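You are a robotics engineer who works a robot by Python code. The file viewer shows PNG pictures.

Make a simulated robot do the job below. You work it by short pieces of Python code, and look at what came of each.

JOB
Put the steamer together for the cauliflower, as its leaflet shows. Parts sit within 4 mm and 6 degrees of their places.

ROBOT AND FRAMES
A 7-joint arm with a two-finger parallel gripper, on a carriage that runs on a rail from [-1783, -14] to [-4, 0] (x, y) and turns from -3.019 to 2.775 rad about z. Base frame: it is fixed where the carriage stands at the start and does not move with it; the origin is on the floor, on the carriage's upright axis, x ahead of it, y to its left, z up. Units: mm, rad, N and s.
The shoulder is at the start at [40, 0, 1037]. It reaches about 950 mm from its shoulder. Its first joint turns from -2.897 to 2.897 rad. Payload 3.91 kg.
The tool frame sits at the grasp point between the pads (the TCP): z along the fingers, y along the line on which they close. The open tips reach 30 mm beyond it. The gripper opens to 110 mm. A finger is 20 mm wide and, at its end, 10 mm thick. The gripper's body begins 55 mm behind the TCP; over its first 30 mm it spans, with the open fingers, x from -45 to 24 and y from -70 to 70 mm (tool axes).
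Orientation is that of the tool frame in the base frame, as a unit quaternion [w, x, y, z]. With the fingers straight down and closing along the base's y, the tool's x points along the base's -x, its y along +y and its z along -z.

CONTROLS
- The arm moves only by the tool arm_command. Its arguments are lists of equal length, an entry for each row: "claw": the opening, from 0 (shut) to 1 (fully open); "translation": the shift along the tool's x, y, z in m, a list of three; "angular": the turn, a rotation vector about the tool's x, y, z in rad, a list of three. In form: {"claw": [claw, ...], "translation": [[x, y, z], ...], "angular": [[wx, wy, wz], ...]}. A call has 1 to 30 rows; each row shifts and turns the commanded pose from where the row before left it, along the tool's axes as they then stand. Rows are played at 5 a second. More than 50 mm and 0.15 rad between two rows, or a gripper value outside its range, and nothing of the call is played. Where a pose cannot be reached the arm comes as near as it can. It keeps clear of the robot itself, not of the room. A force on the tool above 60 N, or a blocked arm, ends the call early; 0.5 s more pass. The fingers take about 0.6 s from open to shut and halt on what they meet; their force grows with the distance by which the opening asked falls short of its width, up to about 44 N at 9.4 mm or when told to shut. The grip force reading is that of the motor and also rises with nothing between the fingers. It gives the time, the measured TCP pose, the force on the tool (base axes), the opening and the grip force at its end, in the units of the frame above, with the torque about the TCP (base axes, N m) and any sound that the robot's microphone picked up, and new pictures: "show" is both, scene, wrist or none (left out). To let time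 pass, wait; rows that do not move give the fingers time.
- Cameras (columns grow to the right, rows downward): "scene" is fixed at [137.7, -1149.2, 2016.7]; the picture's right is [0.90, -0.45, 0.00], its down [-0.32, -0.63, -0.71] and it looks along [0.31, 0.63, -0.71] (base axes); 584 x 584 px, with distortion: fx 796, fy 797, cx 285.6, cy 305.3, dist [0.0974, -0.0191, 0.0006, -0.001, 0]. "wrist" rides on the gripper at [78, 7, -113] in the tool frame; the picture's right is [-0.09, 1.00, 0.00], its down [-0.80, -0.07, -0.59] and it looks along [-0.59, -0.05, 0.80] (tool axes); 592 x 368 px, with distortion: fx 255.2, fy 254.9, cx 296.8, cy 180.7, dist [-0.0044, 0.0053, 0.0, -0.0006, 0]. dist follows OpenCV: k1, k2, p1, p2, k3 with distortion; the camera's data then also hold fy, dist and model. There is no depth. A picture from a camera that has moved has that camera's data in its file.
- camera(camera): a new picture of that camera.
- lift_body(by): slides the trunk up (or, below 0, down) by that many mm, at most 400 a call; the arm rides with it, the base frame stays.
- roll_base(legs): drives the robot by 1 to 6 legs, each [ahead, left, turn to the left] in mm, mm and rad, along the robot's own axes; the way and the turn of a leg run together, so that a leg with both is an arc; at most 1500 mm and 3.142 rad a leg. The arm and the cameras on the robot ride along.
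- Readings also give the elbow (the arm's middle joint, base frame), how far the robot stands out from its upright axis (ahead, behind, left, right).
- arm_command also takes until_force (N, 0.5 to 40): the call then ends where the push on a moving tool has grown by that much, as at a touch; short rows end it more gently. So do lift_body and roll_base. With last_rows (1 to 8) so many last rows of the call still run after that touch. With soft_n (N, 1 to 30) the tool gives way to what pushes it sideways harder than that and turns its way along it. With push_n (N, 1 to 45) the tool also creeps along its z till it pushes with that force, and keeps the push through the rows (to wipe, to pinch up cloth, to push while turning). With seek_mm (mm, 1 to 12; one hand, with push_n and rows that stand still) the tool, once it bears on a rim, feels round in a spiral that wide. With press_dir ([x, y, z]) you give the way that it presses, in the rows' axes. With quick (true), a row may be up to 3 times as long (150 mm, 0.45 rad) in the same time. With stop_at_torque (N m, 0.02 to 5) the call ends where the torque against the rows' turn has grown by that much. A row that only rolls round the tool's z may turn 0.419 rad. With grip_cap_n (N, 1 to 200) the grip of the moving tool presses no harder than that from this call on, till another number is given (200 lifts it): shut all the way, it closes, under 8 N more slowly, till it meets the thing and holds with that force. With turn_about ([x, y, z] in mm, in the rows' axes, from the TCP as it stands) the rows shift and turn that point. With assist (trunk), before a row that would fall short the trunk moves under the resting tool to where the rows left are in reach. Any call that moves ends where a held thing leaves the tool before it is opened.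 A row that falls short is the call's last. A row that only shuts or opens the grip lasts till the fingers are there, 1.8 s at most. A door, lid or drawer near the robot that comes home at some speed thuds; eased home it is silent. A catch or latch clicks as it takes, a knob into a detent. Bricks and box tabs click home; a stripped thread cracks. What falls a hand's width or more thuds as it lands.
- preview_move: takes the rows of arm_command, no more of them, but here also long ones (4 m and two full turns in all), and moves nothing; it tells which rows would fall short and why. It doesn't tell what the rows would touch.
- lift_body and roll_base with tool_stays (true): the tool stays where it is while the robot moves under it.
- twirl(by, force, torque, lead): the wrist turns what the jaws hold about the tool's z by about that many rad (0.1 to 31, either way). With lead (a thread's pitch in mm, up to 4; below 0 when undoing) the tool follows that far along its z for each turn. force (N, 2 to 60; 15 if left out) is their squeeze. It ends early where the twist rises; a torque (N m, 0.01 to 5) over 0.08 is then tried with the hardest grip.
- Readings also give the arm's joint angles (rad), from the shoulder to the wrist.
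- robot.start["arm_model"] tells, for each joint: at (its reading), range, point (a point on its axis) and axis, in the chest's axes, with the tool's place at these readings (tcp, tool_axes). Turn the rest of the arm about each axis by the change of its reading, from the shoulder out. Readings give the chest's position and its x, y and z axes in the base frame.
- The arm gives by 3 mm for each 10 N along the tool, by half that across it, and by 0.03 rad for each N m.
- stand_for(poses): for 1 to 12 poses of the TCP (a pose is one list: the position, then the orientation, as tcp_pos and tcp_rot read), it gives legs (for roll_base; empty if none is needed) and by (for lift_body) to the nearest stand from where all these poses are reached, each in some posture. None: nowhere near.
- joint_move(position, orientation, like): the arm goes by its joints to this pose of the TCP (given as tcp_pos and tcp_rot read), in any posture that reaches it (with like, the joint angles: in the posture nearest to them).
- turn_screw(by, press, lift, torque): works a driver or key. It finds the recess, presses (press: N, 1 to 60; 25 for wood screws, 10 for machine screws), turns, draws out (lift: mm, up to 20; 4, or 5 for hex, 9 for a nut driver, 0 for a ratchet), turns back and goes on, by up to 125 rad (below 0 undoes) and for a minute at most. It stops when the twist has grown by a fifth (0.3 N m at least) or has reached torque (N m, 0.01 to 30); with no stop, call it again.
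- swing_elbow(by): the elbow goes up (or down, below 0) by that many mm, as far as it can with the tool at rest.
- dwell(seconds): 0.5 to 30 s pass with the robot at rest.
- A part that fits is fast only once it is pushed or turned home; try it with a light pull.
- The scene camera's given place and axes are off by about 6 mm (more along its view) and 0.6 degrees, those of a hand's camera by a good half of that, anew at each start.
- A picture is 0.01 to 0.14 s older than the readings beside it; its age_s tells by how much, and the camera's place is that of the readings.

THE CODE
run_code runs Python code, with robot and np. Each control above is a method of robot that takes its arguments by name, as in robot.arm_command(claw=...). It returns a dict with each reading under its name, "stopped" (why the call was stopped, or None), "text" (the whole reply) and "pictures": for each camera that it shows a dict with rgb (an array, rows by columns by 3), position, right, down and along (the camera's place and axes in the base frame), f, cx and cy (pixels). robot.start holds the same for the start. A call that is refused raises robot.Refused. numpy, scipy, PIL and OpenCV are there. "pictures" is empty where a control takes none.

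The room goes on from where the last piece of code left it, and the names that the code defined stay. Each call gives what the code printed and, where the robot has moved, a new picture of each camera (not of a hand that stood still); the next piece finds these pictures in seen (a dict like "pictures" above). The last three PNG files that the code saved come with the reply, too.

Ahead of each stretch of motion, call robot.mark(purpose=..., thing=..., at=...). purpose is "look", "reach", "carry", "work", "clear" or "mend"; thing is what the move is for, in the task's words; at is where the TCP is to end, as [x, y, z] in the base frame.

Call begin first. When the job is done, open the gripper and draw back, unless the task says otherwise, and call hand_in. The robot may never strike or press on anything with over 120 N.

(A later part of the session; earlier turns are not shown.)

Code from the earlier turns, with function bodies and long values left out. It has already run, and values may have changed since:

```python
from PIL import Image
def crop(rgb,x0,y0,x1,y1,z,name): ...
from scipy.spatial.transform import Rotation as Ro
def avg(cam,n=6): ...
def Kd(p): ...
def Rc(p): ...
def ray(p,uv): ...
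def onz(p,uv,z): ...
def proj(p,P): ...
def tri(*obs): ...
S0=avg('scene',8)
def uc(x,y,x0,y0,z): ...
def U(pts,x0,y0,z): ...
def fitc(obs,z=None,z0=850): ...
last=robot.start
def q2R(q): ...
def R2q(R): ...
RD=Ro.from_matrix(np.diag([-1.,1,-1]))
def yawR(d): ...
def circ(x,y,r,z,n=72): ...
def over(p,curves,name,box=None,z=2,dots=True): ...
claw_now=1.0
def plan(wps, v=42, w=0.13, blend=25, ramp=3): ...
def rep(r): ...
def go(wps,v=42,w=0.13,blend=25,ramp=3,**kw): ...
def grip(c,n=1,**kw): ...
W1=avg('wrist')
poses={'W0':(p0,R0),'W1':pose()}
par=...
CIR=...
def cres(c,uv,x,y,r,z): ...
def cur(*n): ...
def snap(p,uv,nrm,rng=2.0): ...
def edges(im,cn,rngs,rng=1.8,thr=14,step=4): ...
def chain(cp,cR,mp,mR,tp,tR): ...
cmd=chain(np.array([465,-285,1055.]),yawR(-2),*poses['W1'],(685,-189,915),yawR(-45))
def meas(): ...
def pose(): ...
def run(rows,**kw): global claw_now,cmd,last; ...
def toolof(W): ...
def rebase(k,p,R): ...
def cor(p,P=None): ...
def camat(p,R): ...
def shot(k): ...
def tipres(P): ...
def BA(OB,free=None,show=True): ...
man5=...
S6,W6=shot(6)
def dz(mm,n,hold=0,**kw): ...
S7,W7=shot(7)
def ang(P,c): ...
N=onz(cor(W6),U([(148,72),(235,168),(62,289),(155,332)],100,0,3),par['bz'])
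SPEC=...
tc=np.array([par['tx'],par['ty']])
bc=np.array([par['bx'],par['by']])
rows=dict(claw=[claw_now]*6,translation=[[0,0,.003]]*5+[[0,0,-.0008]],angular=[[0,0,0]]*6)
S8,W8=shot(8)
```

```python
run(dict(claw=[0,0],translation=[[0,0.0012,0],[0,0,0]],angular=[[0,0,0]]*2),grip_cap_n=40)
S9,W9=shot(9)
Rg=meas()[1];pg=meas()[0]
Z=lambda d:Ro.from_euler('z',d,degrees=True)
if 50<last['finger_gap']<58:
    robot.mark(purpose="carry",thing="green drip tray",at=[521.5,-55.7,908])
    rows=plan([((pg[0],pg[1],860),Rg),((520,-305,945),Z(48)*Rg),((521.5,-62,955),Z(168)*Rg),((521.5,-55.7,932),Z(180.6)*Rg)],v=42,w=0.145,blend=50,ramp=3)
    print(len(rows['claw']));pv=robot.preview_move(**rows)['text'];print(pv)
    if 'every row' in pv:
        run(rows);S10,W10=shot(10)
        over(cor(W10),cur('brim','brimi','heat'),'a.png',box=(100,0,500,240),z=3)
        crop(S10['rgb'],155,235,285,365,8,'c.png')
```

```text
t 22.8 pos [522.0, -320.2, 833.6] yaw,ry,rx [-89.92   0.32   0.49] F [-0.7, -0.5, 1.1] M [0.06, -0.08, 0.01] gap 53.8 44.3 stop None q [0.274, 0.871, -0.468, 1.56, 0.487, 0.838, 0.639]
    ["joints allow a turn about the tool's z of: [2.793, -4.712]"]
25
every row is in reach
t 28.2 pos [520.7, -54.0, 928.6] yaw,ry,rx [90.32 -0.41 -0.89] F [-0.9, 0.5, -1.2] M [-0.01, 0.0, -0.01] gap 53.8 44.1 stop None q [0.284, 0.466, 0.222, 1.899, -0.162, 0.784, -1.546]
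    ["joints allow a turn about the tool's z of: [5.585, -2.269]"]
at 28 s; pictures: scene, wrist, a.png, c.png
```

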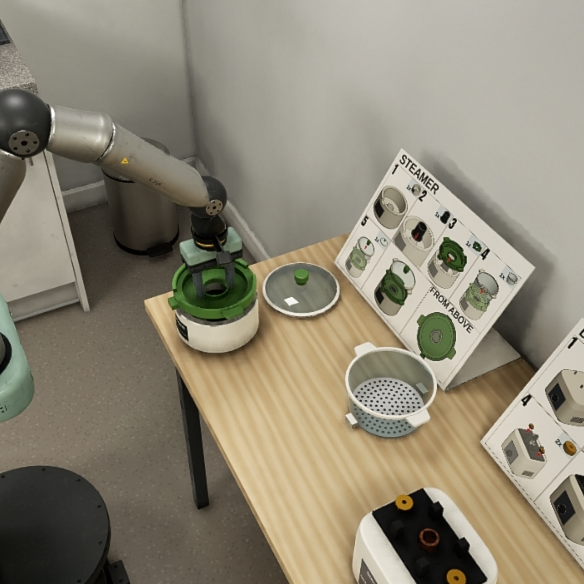

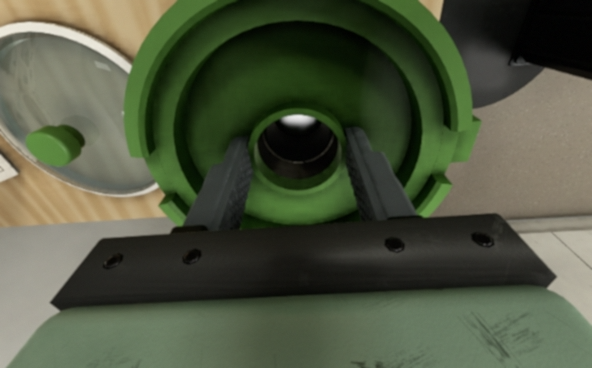

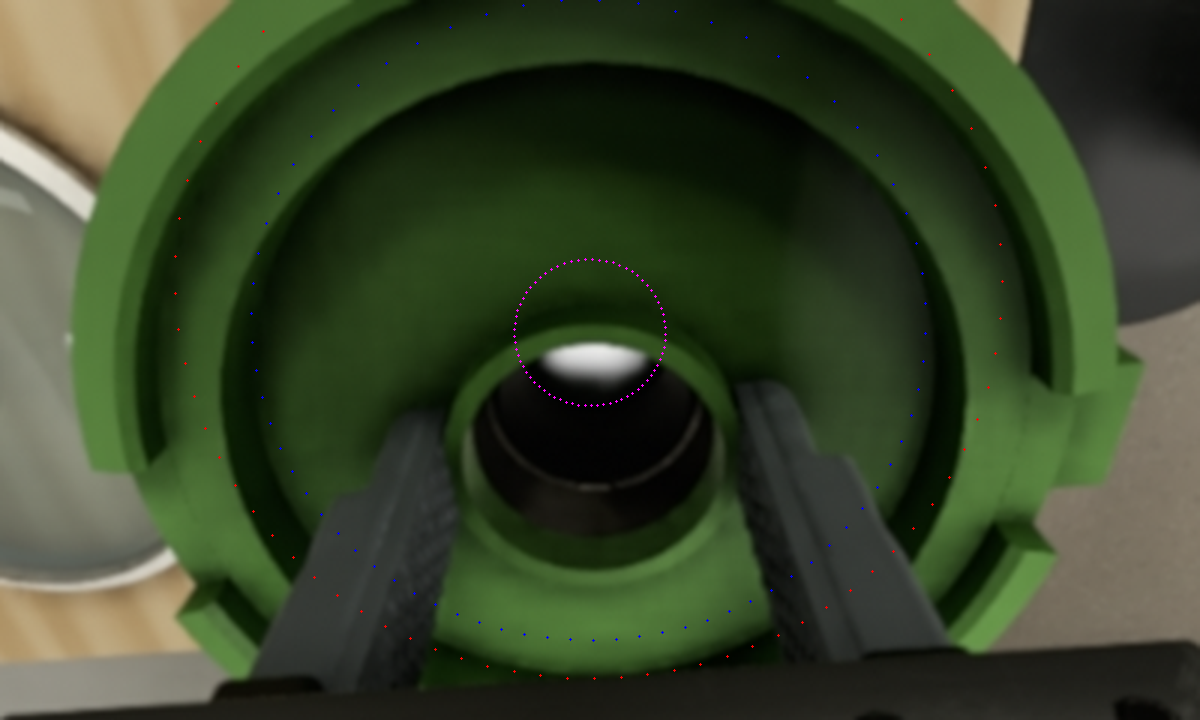

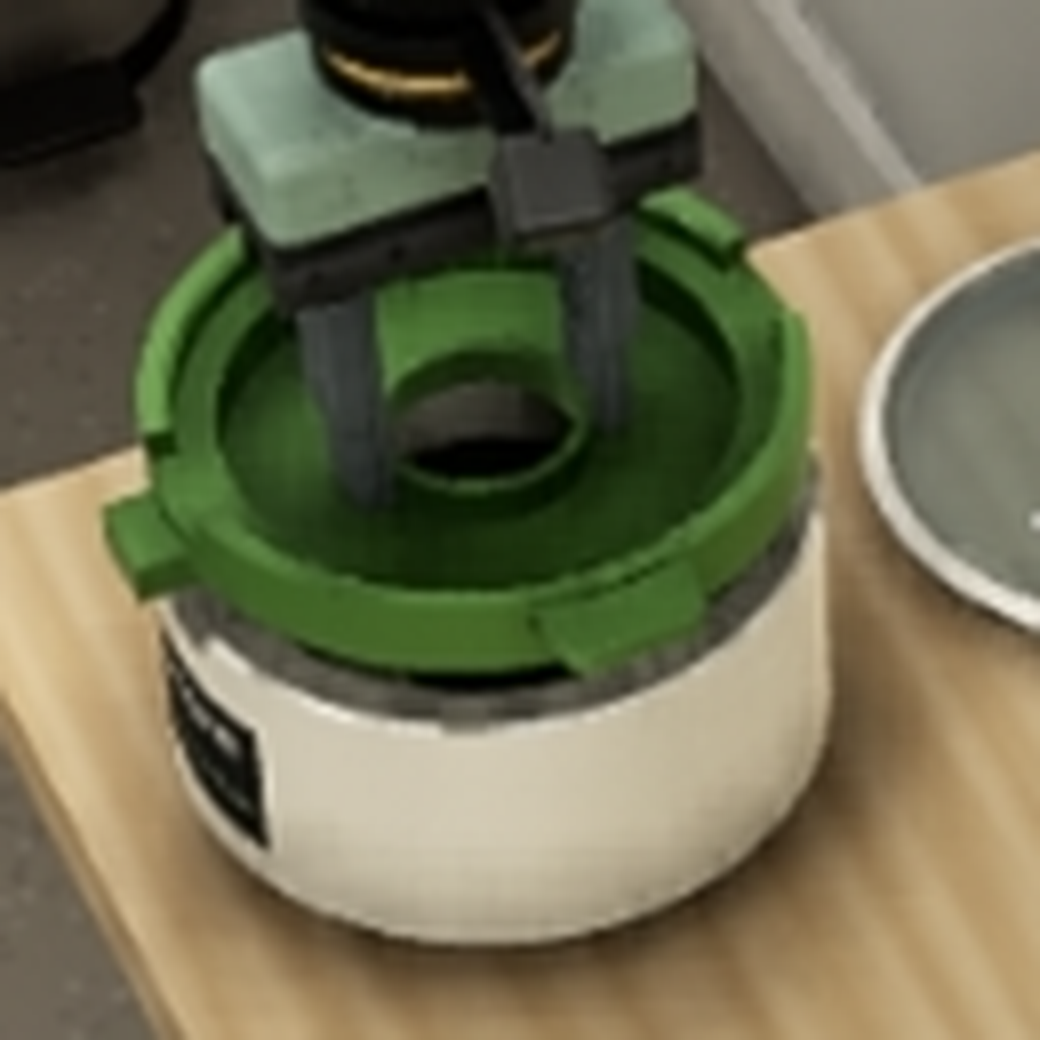

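```python
print(cmd[0],(cmd[1]*RD.inv()).as_euler('zyx',degrees=True), toolof(W10['raw'])[0])
for k in('trz','tcz','tlz'):par['h'+k]=par[k]+95.3
par.update(htx=521,hty=-54,sz2=par['sz']+34.3,sRi=21,s2x=bc[0],s2y=bc[1])
CIR.update(htrim=('htx','hty','tR','htrz'),htled=('htx','hty','tlR','htlz'),htcol=('htx','hty','tcR','htcz'),sin=('s2x','s2y','sR','sz2'))
for sp in ([('W10','htled',[(180,360),(70,110)],4),('W10','htrim',[(200,230),(310,345)],4)],[('S10','htled',[(150,185),(-10,25)],2),('S10','htrim',[(130,165),(15,35)],2)]):
    for it in range(2): BA([edges(*s,thr=8) for s in sp],free=['htx','hty'],show=False)
    print(sp[0][0],par['htx'],par['hty'],'base',bc)
print('sleeve ring',fitc([(cor(W10),U([(492,410),(510,447),(545,477),(595,489),(640,478),(675,450),(698,405)],100,0,3))],par['sz2']))
over(cor(W10),cur('htrim','htled','htcol','sin'),'a.png',box=(100,0,500,240),z=3)
over(cor(S10),cur('htrim','htled','htcol','brim'),'c.png',box=(155,235,285,365),z=8)
```

```text
[521.5 -55.7 932. ] [90.68 -0.33 -0.48] [522.57 -55.6  928.57]
W10 521.282812870913 -53.816942194035875 base [522.24 -56.06]
S10 522.7821591816297 -53.93873475787569 base [522.24 -56.06]
sleeve ring (array([521.13, -54.62,  22.65]), 0.2133248786642033)
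at 28 s; pictures: a.png, c.png
```

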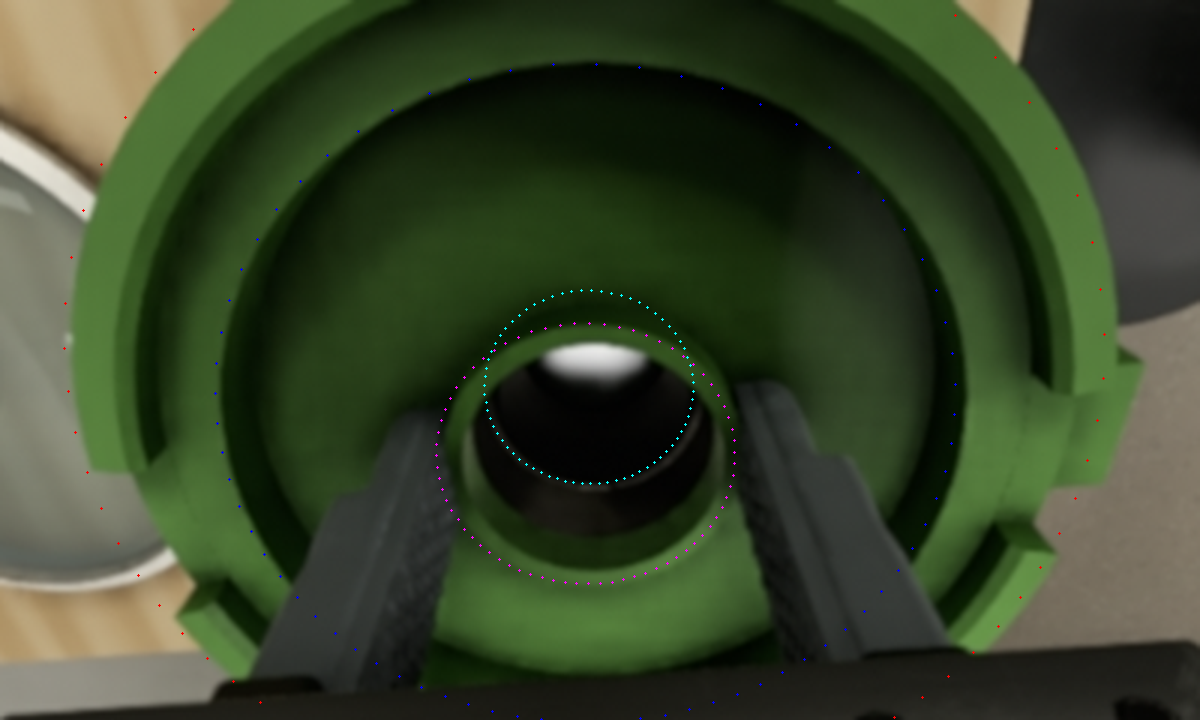

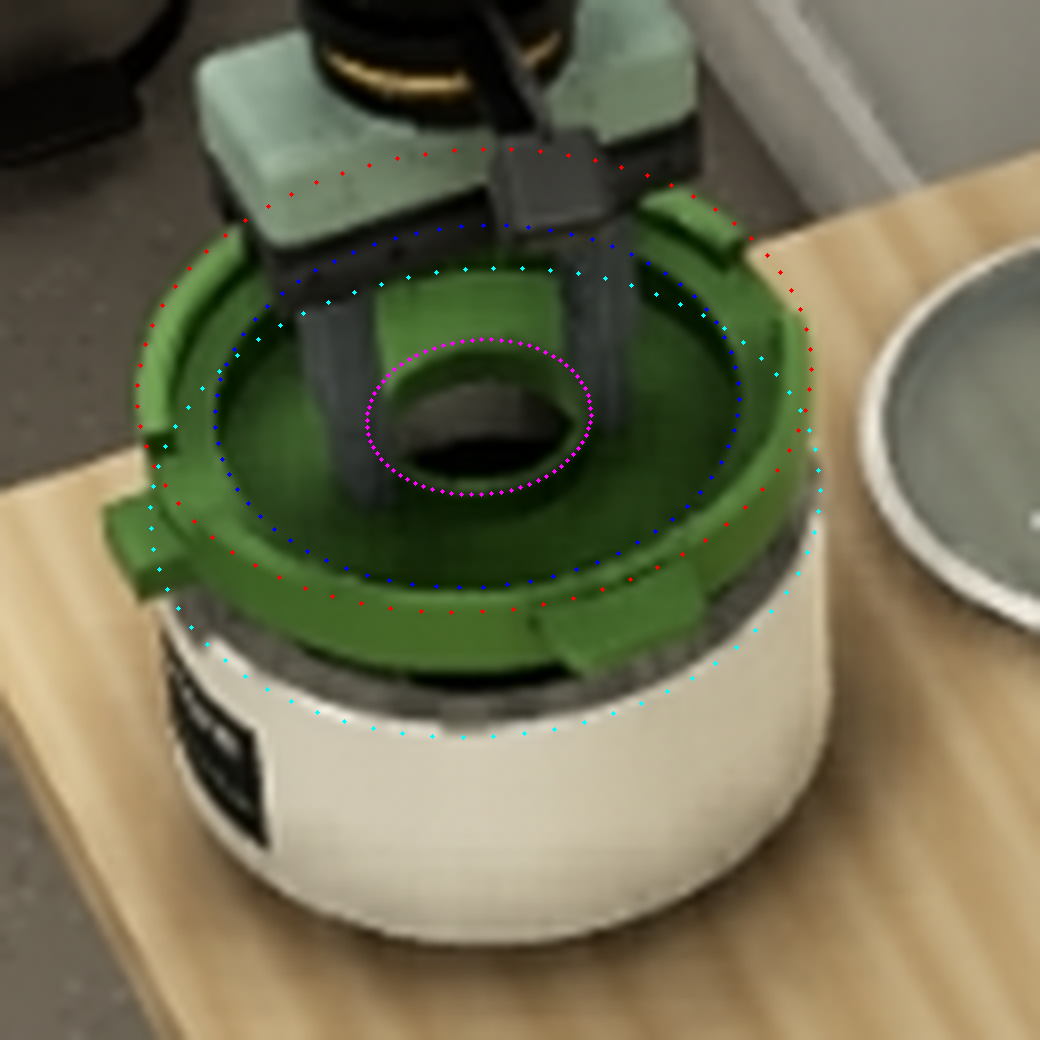

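```python
c=cmd[0]+[0,-1.5,0];Rt=Ro.from_euler('zx',[.3,.4],degrees=True)*cmd[1]
go([(c+[0,0,-6],Rt),(c+[0,0,-32],None)],v=4.5,blend=2,ramp=1,until_force=8)
S11,W11=shot(11)
crop(S11['rgb'],155,235,285,365,8,'c.png')
```

```text
t 30.1 pos [522.5, -56.1, 910.4] yaw,ry,rx [90.65 -0.33 -0.32] F [-1.2, 0.0, 0.4] M [0.18, 0.04, 0.0] gap 53.8 44.1 stop stopped in row 7: the force on the tool changed by as much as was asked; the commanded pose now lies on the row's line, as far along as the tool got q [0.291, 0.503, 0.222, 1.904, -0.166, 0.747, -1.557]
    ["joints allow a turn about the tool's z of: [5.585, -2.269]", "stopped in row 7: the force on the tool changed by as much as was asked; the commanded pose now lies on the row's line, as far along as the tool got"]
at 30 s; pictures: scene, wrist, c.png
```

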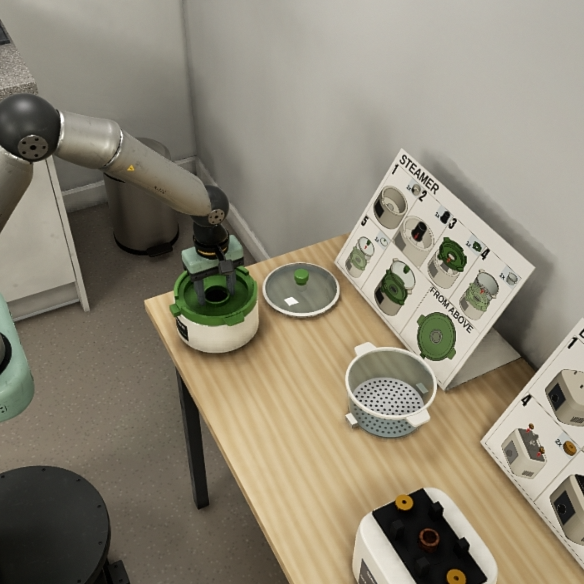

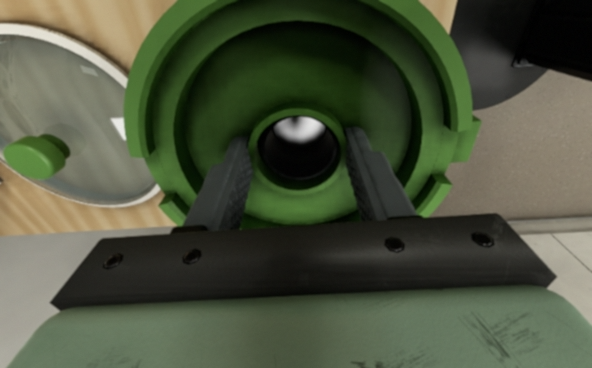

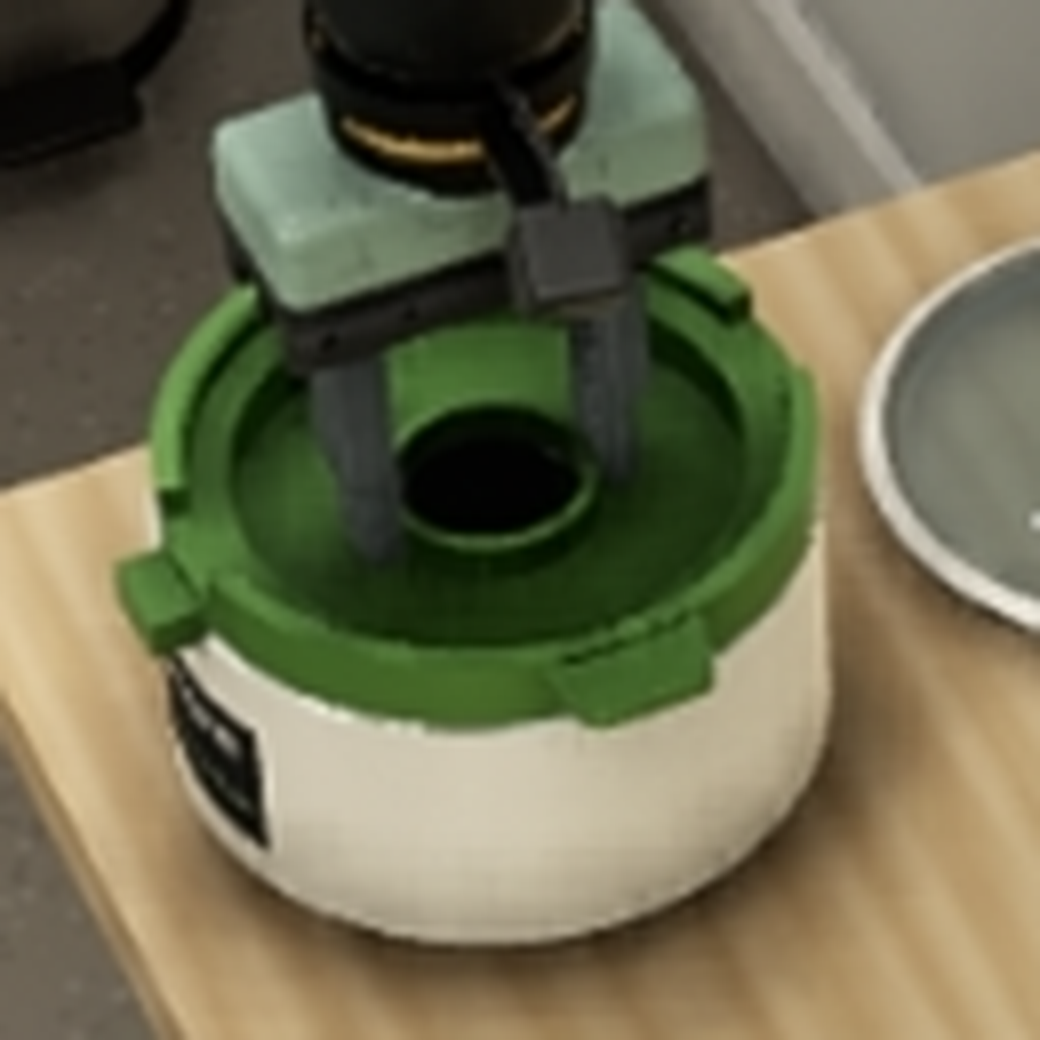

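```python
robot.mark(purpose="work",thing="green drip tray",at=[522,-56,909])
dz(-9,5,until_force=18)
S12,W12=shot(12)
crop(S12['rgb'],155,235,285,365,8,'c.png')
```

```text
t 31.8 pos [522.7, -56.2, 910.9] yaw,ry,rx [90.65 -0.33 -0.32] F [-0.3, 0.5, -0.3] M [0.02, -0.01, -0.03] gap 53.8 43.9 stop stopped in row 5: the force on the tool changed by as much as was asked; the commanded pose now lies on the row's line, as far along as the tool got q [0.293, 0.504, 0.222, 1.901, -0.166, 0.749, -1.557]
    ["joints allow a turn about the tool's z of: [5.585, -2.269]", 'heard: pop', "stopped in row 5: the force on the tool changed by as much as was asked; the commanded pose now lies on the row's line, as far along as the tool got"]
at 32 s; pictures: scene, wrist, c.png
```

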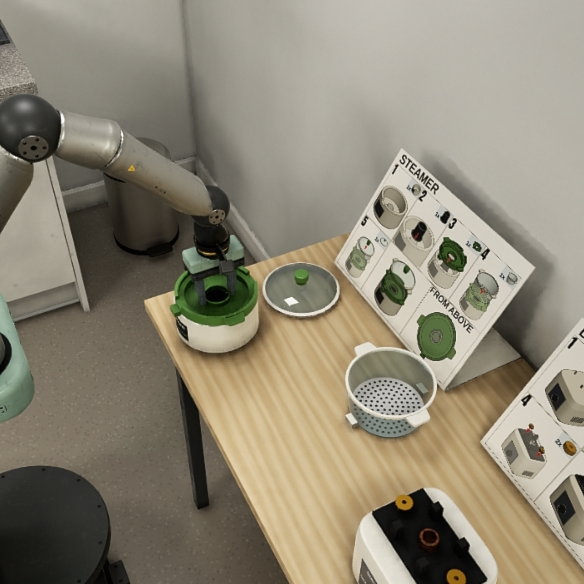

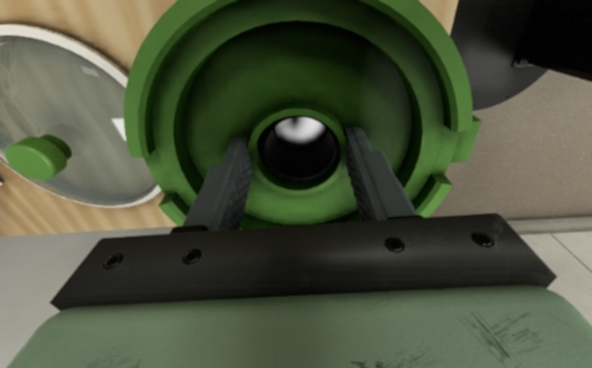

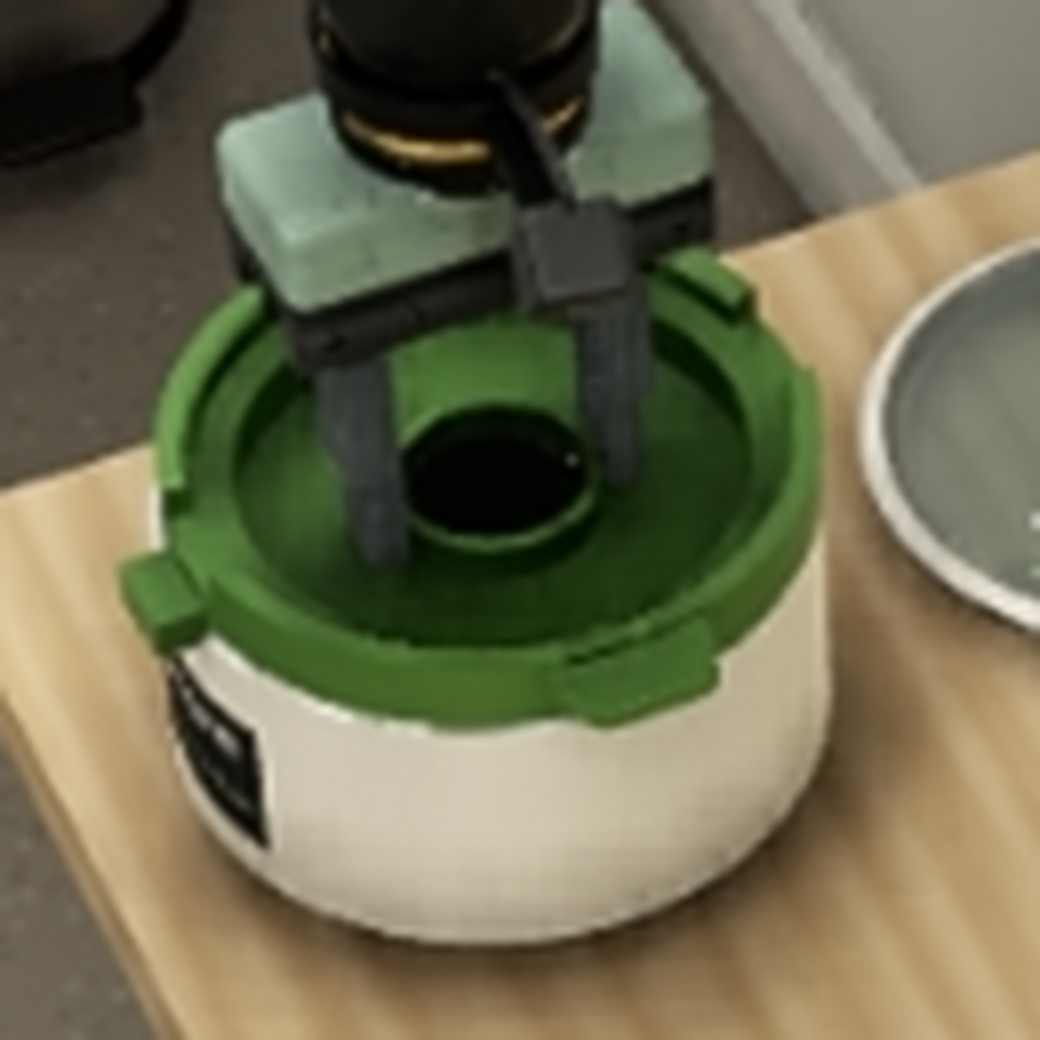

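```python
dz(5,4,until_force=4.5)
S13,W13=shot(13)
crop(S13['rgb'],335,335,445,445,10,'c.png')
crop(W7['rgb'],420,80,592,260,6,'b.png')
```

```text
t 33.0 pos [523.4, -56.7, 915.1] yaw,ry,rx [90.65 -0.33 -0.32] F [0.3, -0.1, -1.5] M [-0.01, 0.01, 0.02] gap 53.8 43.8 stop None q [0.293, 0.496, 0.225, 1.899, -0.164, 0.757, -1.559]
    ["joints allow a turn about the tool's z of: [5.585, -2.269]", 'heard: snap']
at 33 s; pictures: scene, wrist, c.png, b.png
```

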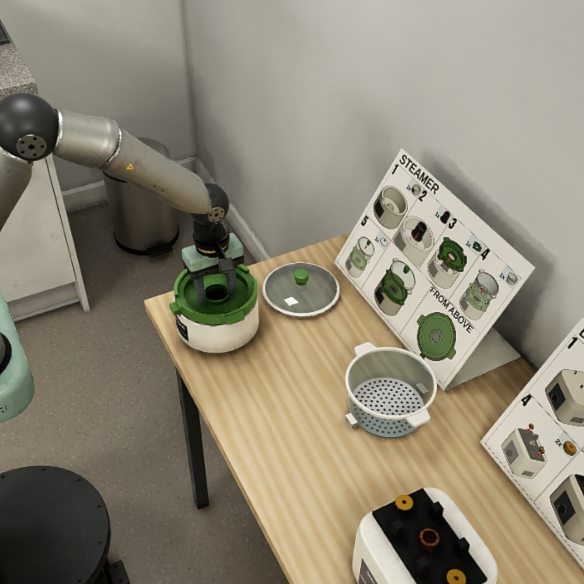

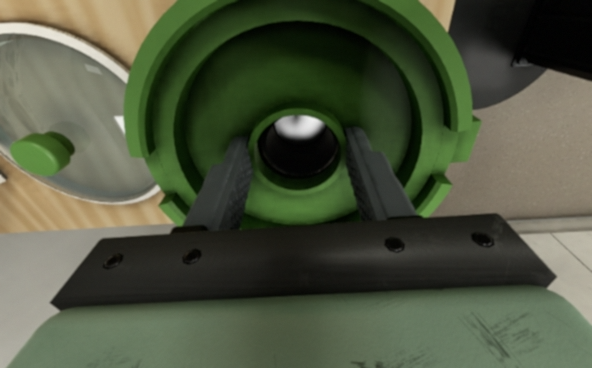

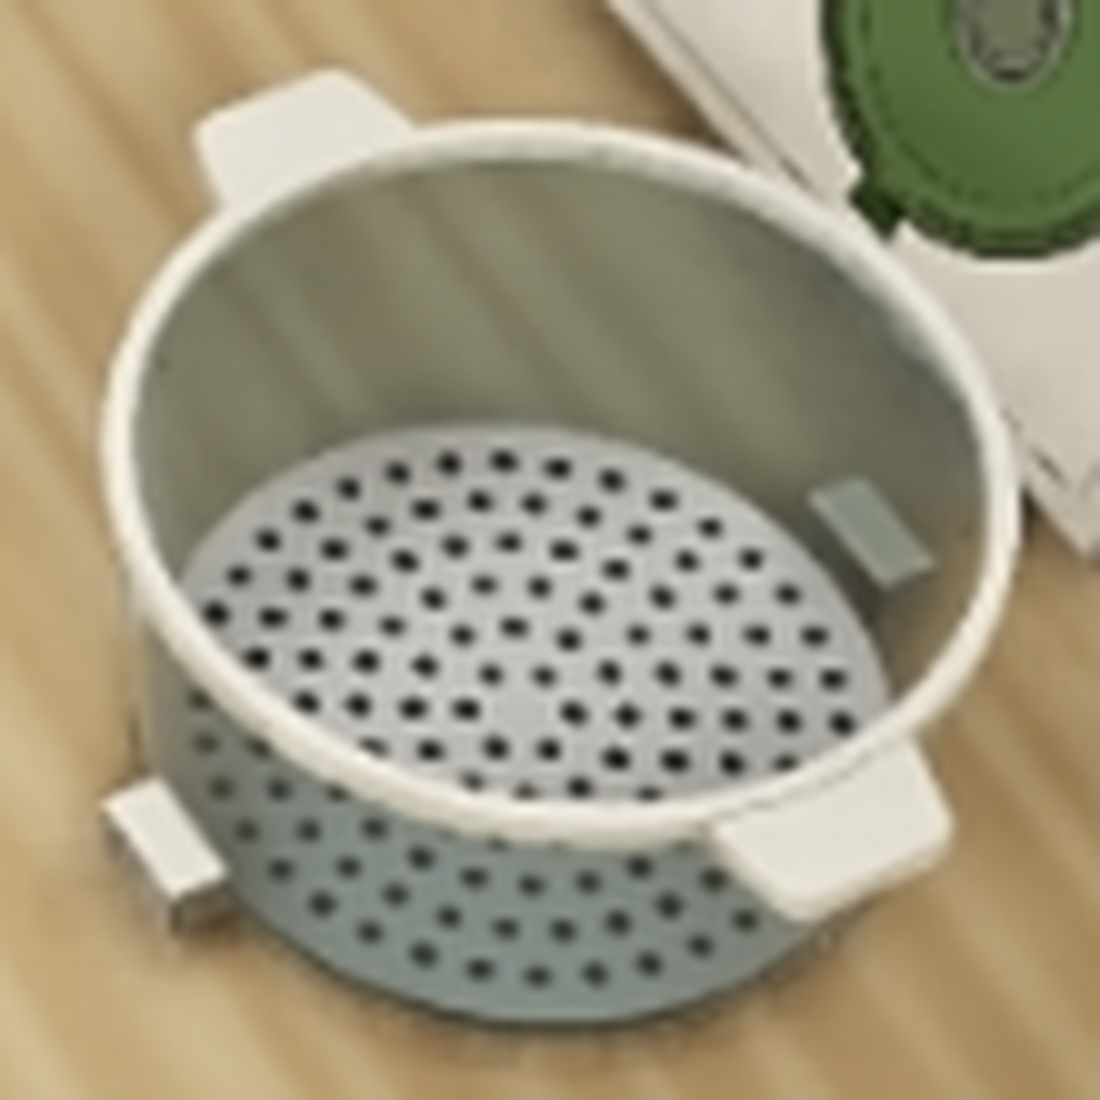

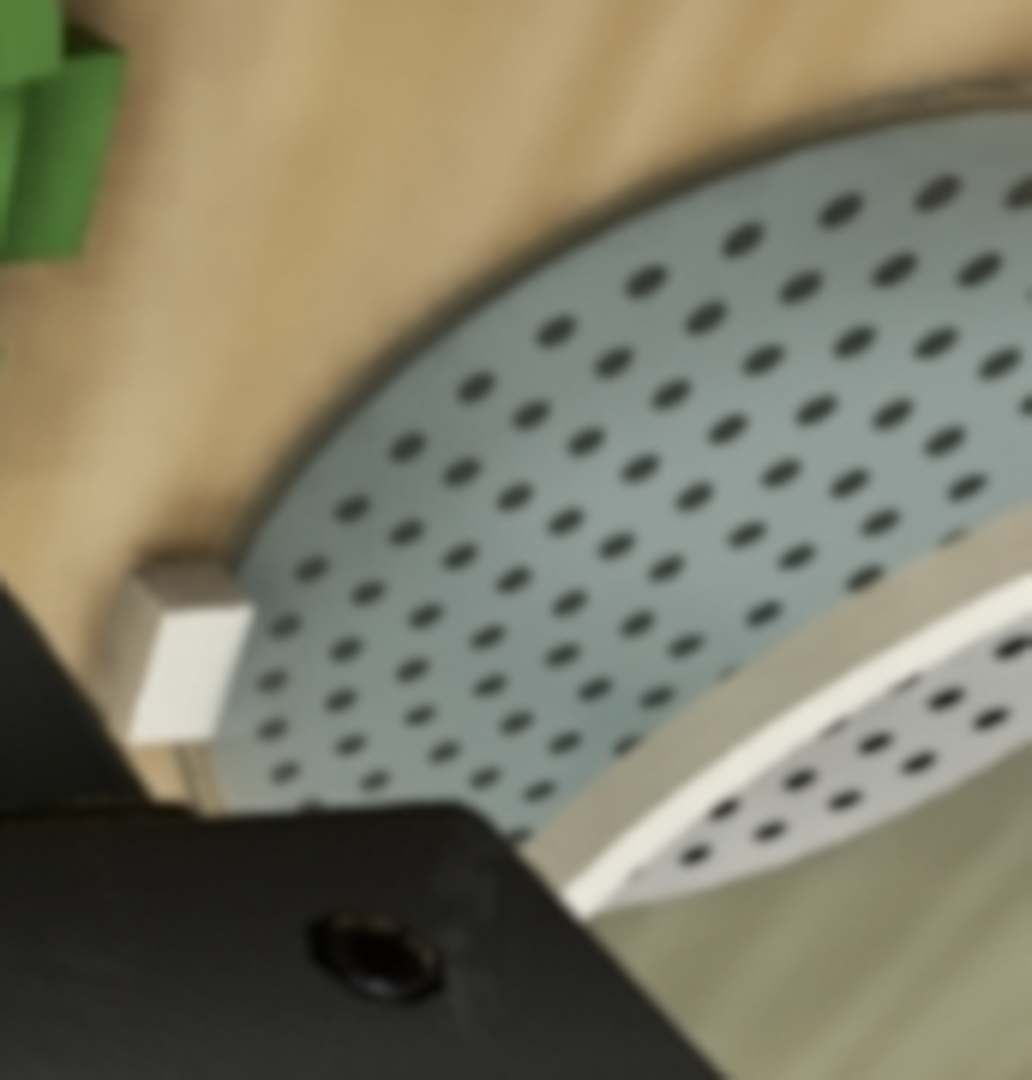

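```python
def gam(rgb,g=0.5): return (255*(rgb/255.)**g).astype(np.uint8)
def mont(ps,box,z,name,g=1,cols=2):
    ims=[np.array(Image.fromarray(gam(p['rgb'],g)).crop(box).resize(((box[2]-box[0])*z,(box[3]-box[1])*z),Image.LANCZOS)) for p in ps]
    Image.fromarray(np.vstack([np.hstack(ims[i:i+cols]) for i in range(0,len(ims),cols)])).save(name)
mont([W10,W11,W12,W13],(240,100,355,200),6,'a.png',0.5)
mont([S7,S11,S12,S13],(165,255,275,360),6,'b.png',0.8)
for k,zt in((10,928.6),(11,910.6),(12,910.6),(13,915.1)):
    for kk in('trz','tcz','tlz'):par['h'+kk]=par[kk]+zt-833.3
    sp=[('S%d'%k,'htled',[(150,185),(-10,25)],2),('S%d'%k,'htrim',[(130,165),(15,35)],2)]
    for it in range(2): BA([edges(*s,thr=8) for s in sp],free=['htx','hty'],show=False)
    e=edges('S%d'%k,'bbot',[(200,320)]);e0=edges('S2','bbot',[(200,320)])
    print(k,par['htx'],par['hty'],'base shift px',(e[2]-e0[2]).mean(0) if len(e[2])==len(e0[2]) else None, poses['W%d'%k][0])
```

```text
10 522.7764889196734 -54.033148542087474 base shift px [-0.01 -0.01] [520.7 -54.  928.6]
11 523.3686002671789 -56.62273800844632 base shift px [-0.01 -0.01] [522.5 -56.1 910.4]
12 524.3661776316725 -56.51537807956539 base shift px [-0.01 -0.01] [522.7 -56.2 910.9]
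13 524.1031557283126 -56.199748572120896 base shift px [-0.   -0.01] [523.4 -56.7 915.1]
at 33 s; pictures: a.png, b.png
```

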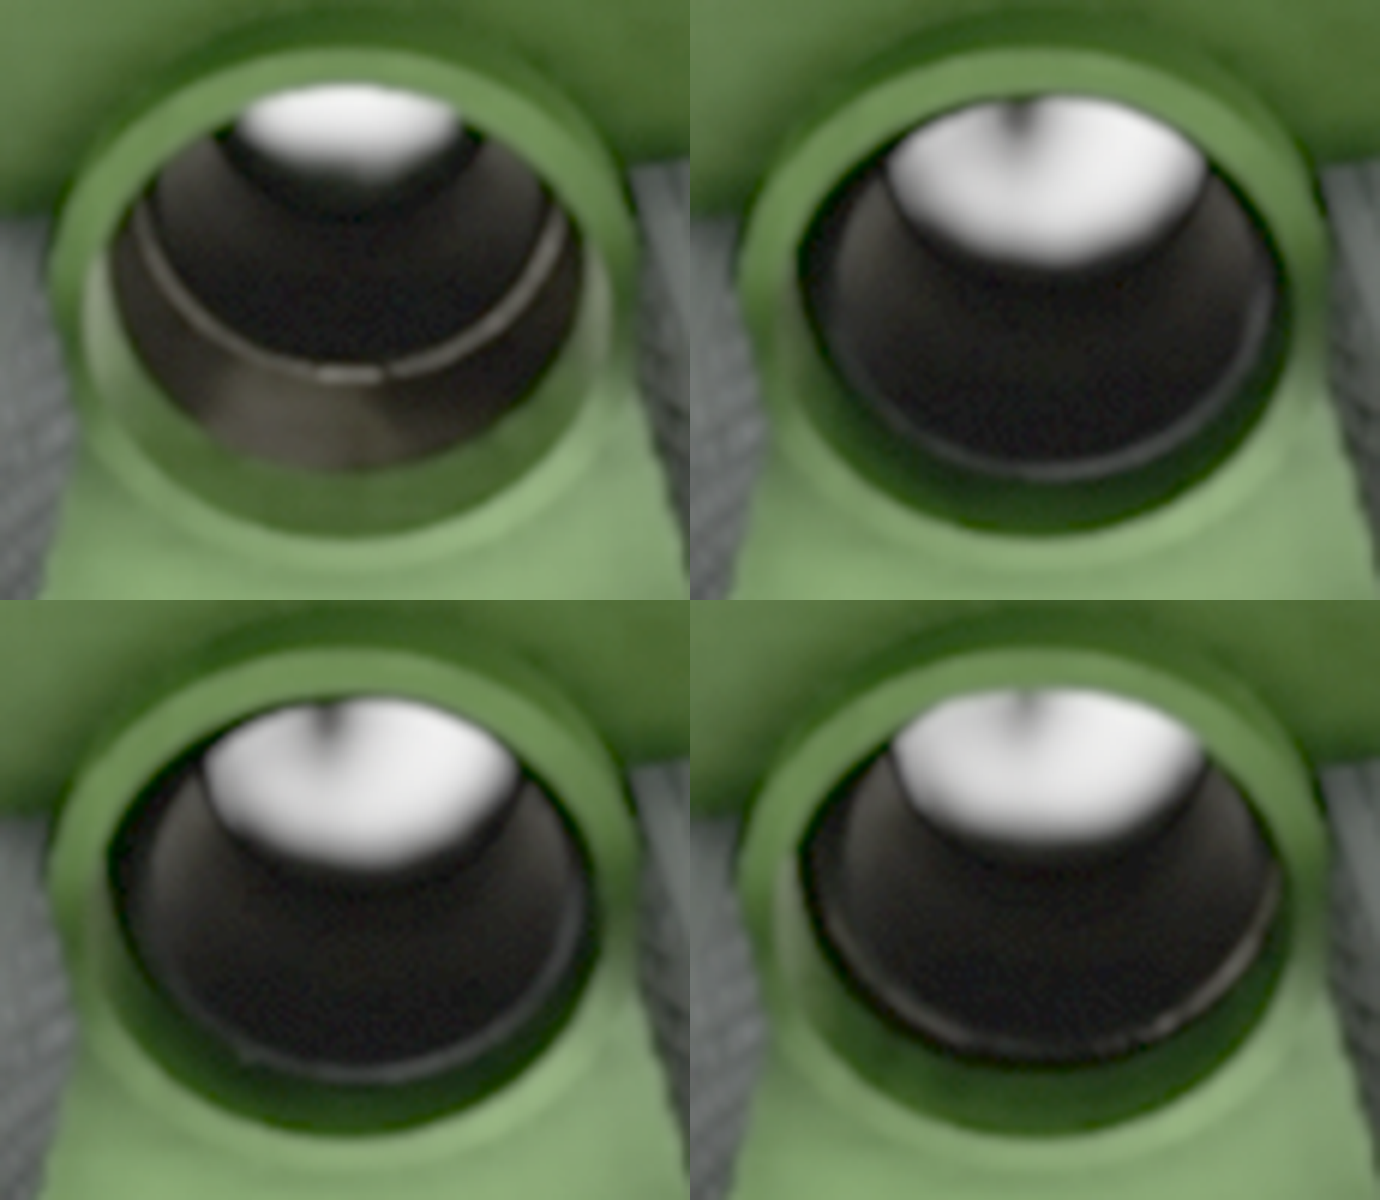

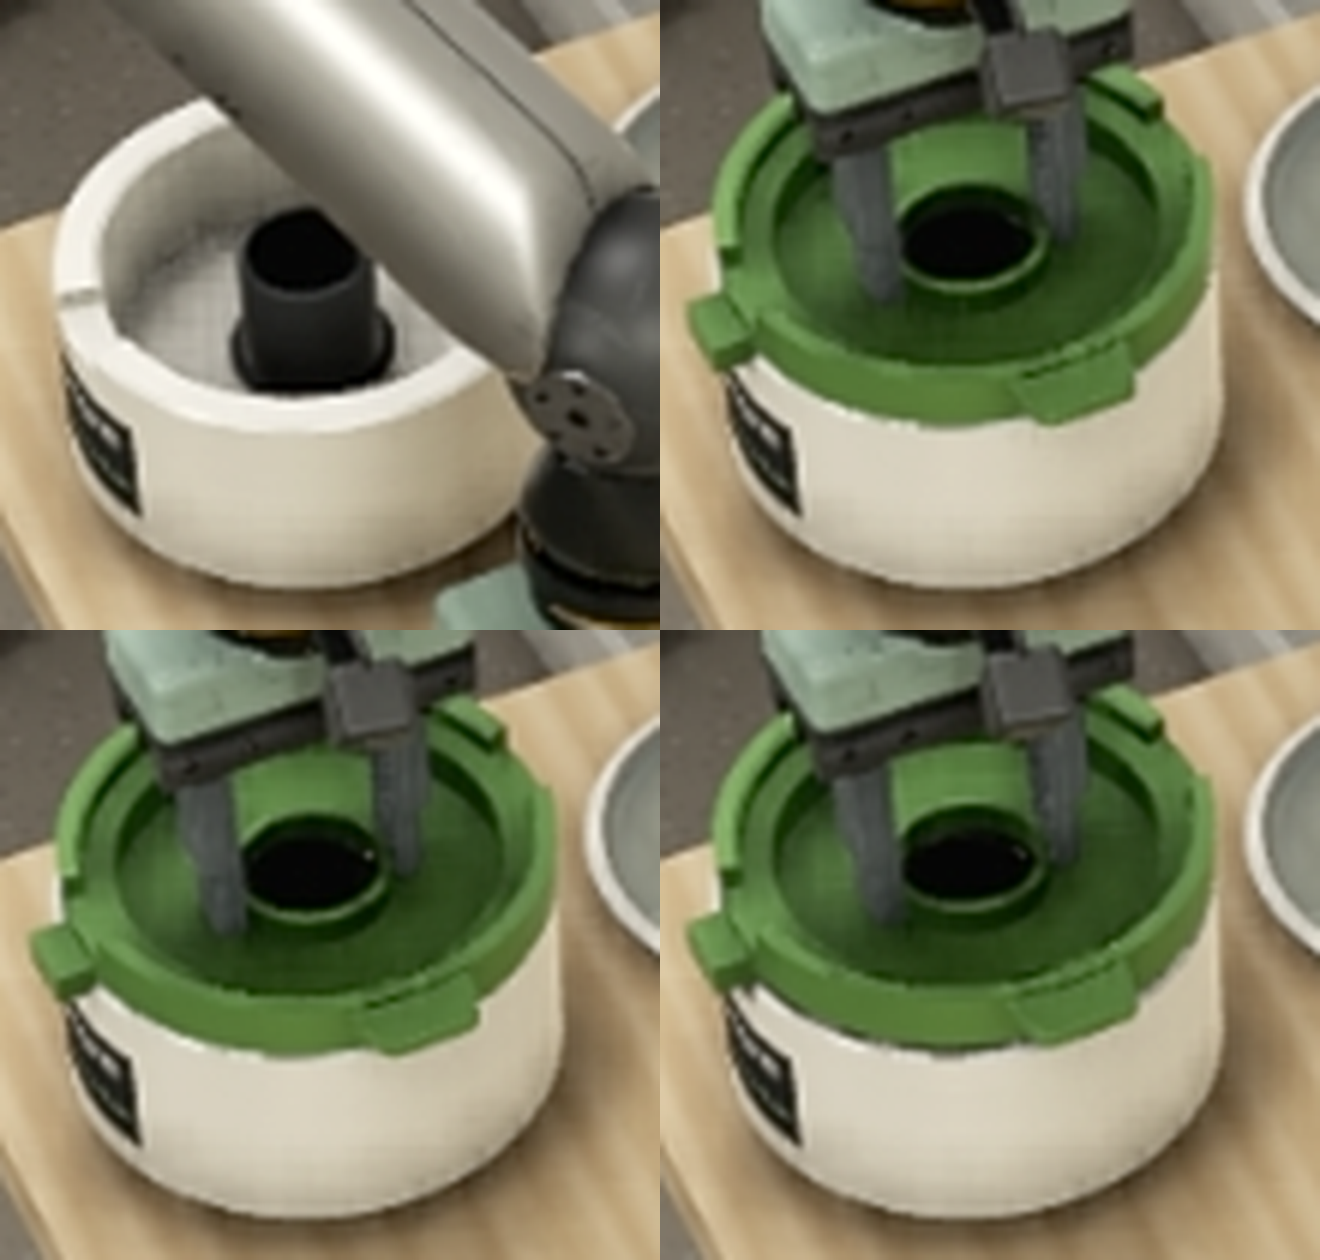

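```python
robot.mark(purpose="work",thing="green drip tray",at=[521.2,-56,910])
c=cmd[0].copy()
go([(c+[-1.9,0.3,9],None)],v=5,ramp=1)
S14,W14=shot(14)
def traypos(k,zt):
    for kk in('trz','tcz','tlz'):par['h'+kk]=par[kk]+zt-833.3
    sp=[('S%d'%k,'htled',[(150,185),(-10,25)],2),('S%d'%k,'htrim',[(130,165),(15,35)],2)]
    for it in range(2): BA([edges(*s,thr=8) for s in sp],free=['htx','hty'],show=False)
    return np.array([par['htx'],par['hty']])
e=bc-traypos(14,last['tcp_pos'][2]);print('left over',e)
e=np.clip(e,-1,1)*[1,.5]
c=cmd[0]+[*e,0]
go([(c+[0,0,-4],None),(c+[0,0,-24],None)],v=3,blend=1,ramp=1,until_force=15)
S15,W15=shot(15);print('offset',traypos(15,last['tcp_pos'][2])-bc)
mont([W11,W12,W14,W15],(240,100,355,200),6,'a.png',0.5)
mont([S12,S15],(165,255,275,360),6,'b.png',0.8)
```

```text
t 33.7 pos [521.1, -55.5, 923.7] yaw,ry,rx [90.65 -0.33 -0.32] F [0.1, -0.6, -0.2] M [0.01, -0.02, 0.0] gap 53.8 44.1 stop None q [0.297, 0.476, 0.229, 1.901, -0.159, 0.775, -1.562]
    ["joints allow a turn about the tool's z of: [5.585, -2.269]"]
left over [-0.6  -0.35]
t 36.0 pos [522.6, -56.2, 910.2] yaw,ry,rx [90.65 -0.33 -0.32] F [-0.5, -0.2, 2.0] M [-0.2, 0.1, -0.08] gap 53.8 43.9 stop stopped in row 9: the force on the tool changed by as much as was asked; the commanded pose now lies on the row's line, as far along as the tool got q [0.293, 0.501, 0.223, 1.908, -0.168, 0.745, -1.555]
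    ["joints allow a turn about the tool's z of: [5.585, -2.269]", "stopped in row 9: the force on the tool changed by as much as was asked; the commanded pose now lies on the row's line, as far along as the tool got"]
offset [0.4  0.63]
at 36 s; pictures: scene, wrist, a.png, b.png
```

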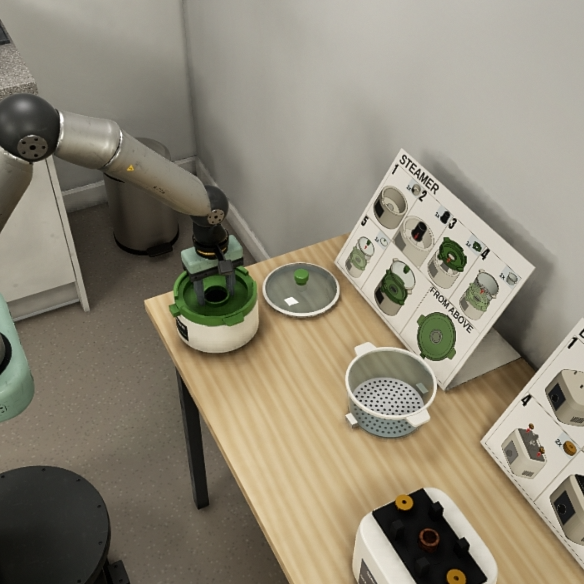

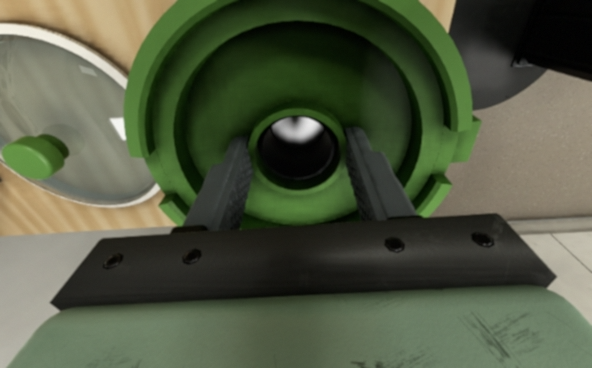

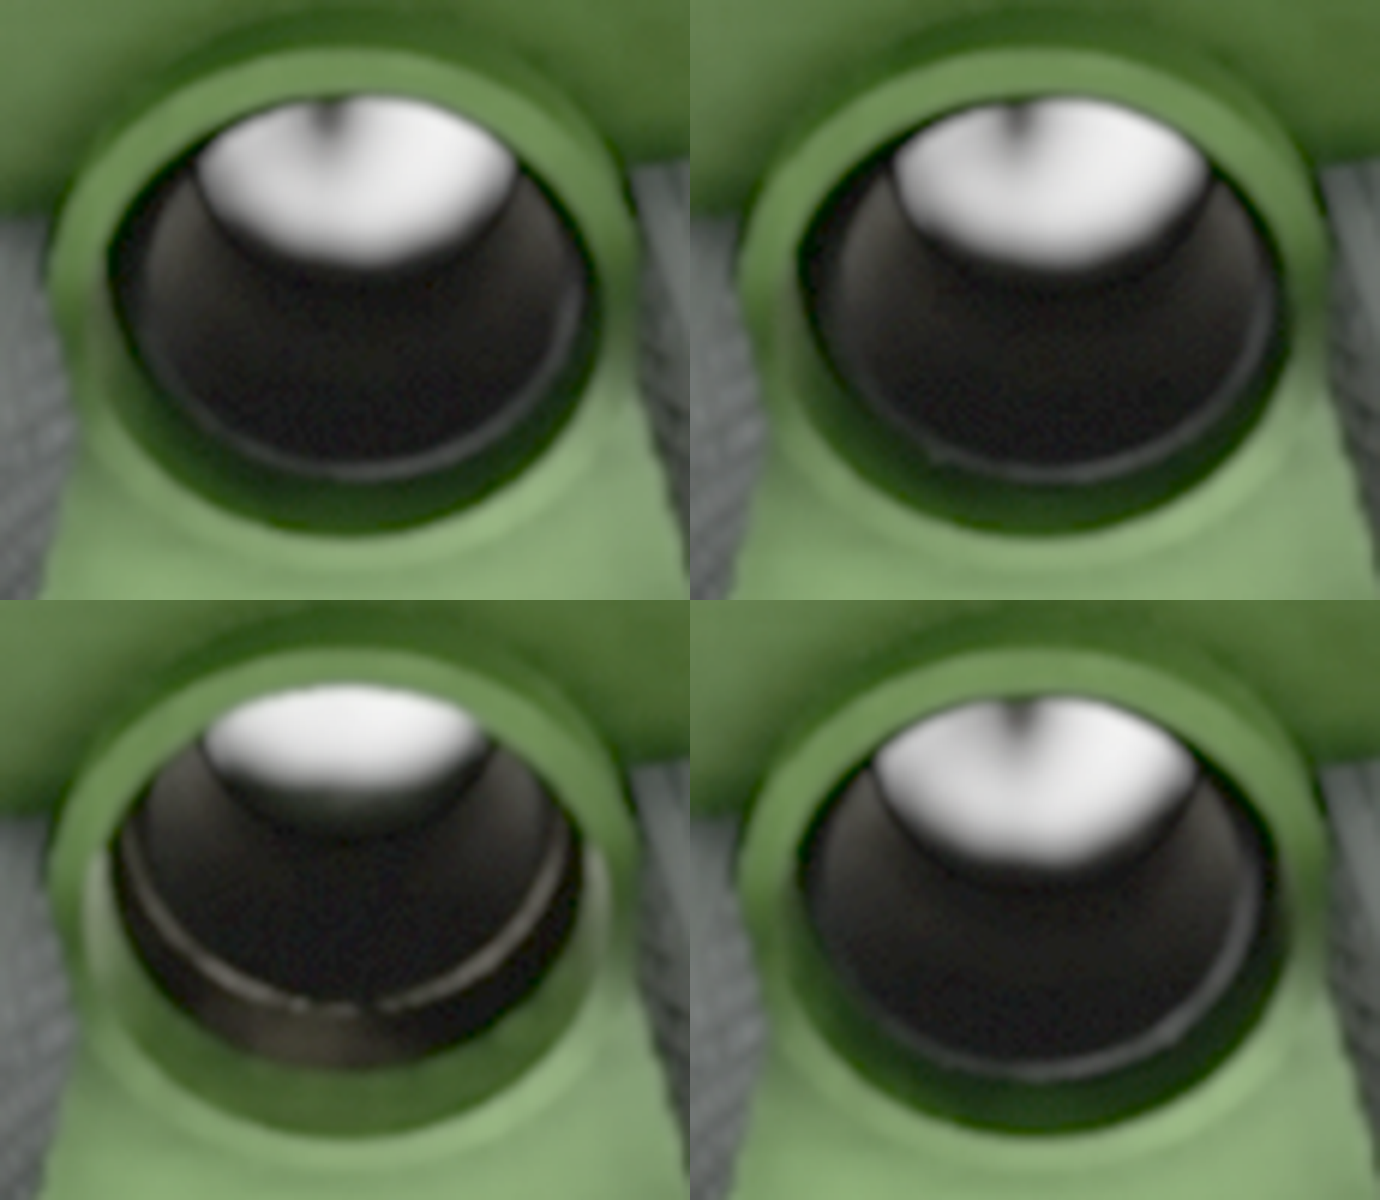

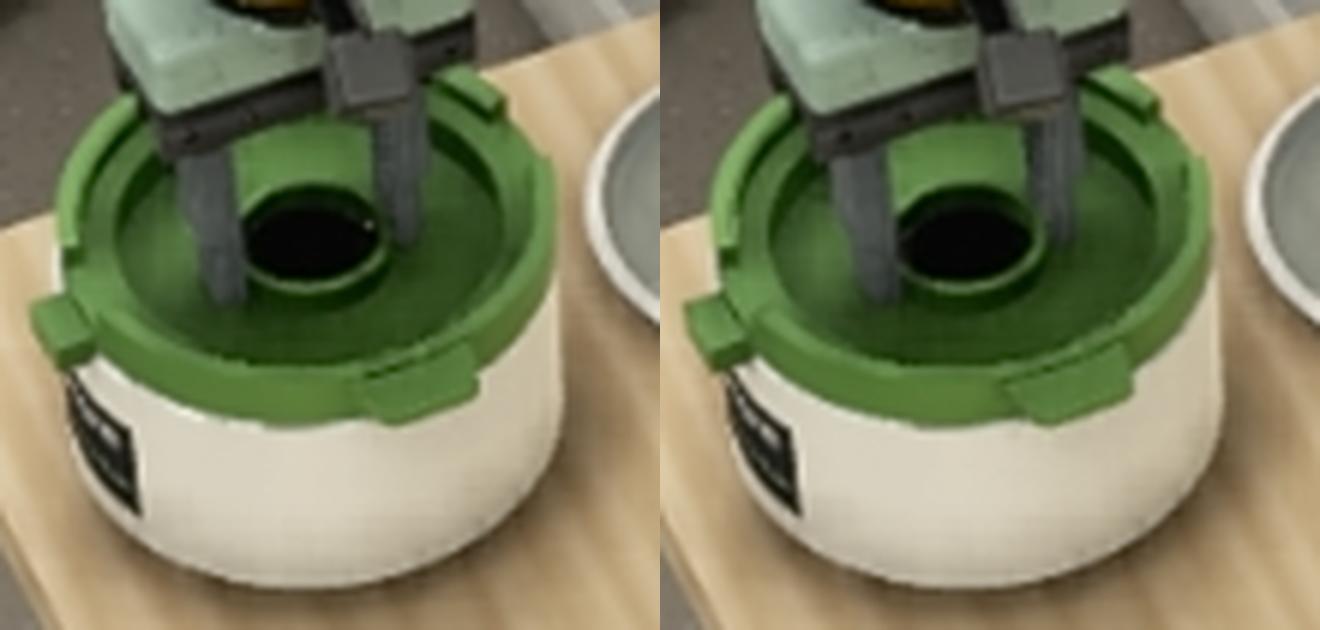

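```python
dz(-9,3,hold=2)
S16,W16=shot(16)
dz(9,2)
S17,W17=shot(17)
print('offset',traypos(17,last['tcp_pos'][2])-bc)
mont([W15,W16,W17],(240,100,355,200),4,'a.png',0.5,3)
mont([S15,S16,S17],(165,255,275,360),5,'b.png',0.8,3)
```

```text
t 37.0 pos [522.3, -56.1, 910.2] yaw,ry,rx [90.65 -0.33 -0.32] F [-2.4, 0.7, 22.3] M [-0.35, 0.25, -0.12] gap 53.8 43.8 stop None q [0.293, 0.503, 0.225, 1.906, -0.168, 0.747, -1.555]
    ['mean force: [-2.73, -0.48, 22.3]', "joints allow a turn about the tool's z of: [5.585, -2.269]"]
t 37.7 pos [521.0, -55.7, 910.9] yaw,ry,rx [90.65 -0.33 -0.32] F [-0.6, -0.4, 3.1] M [0.38, -0.1, 0.15] gap 53.8 44.3 stop None q [0.293, 0.497, 0.225, 1.911, -0.168, 0.745, -1.555]
    ["joints allow a turn about the tool's z of: [5.585, -2.269]"]
offset [-0.49 -0.27]
at 38 s; pictures: scene, wrist, a.png, b.png
```

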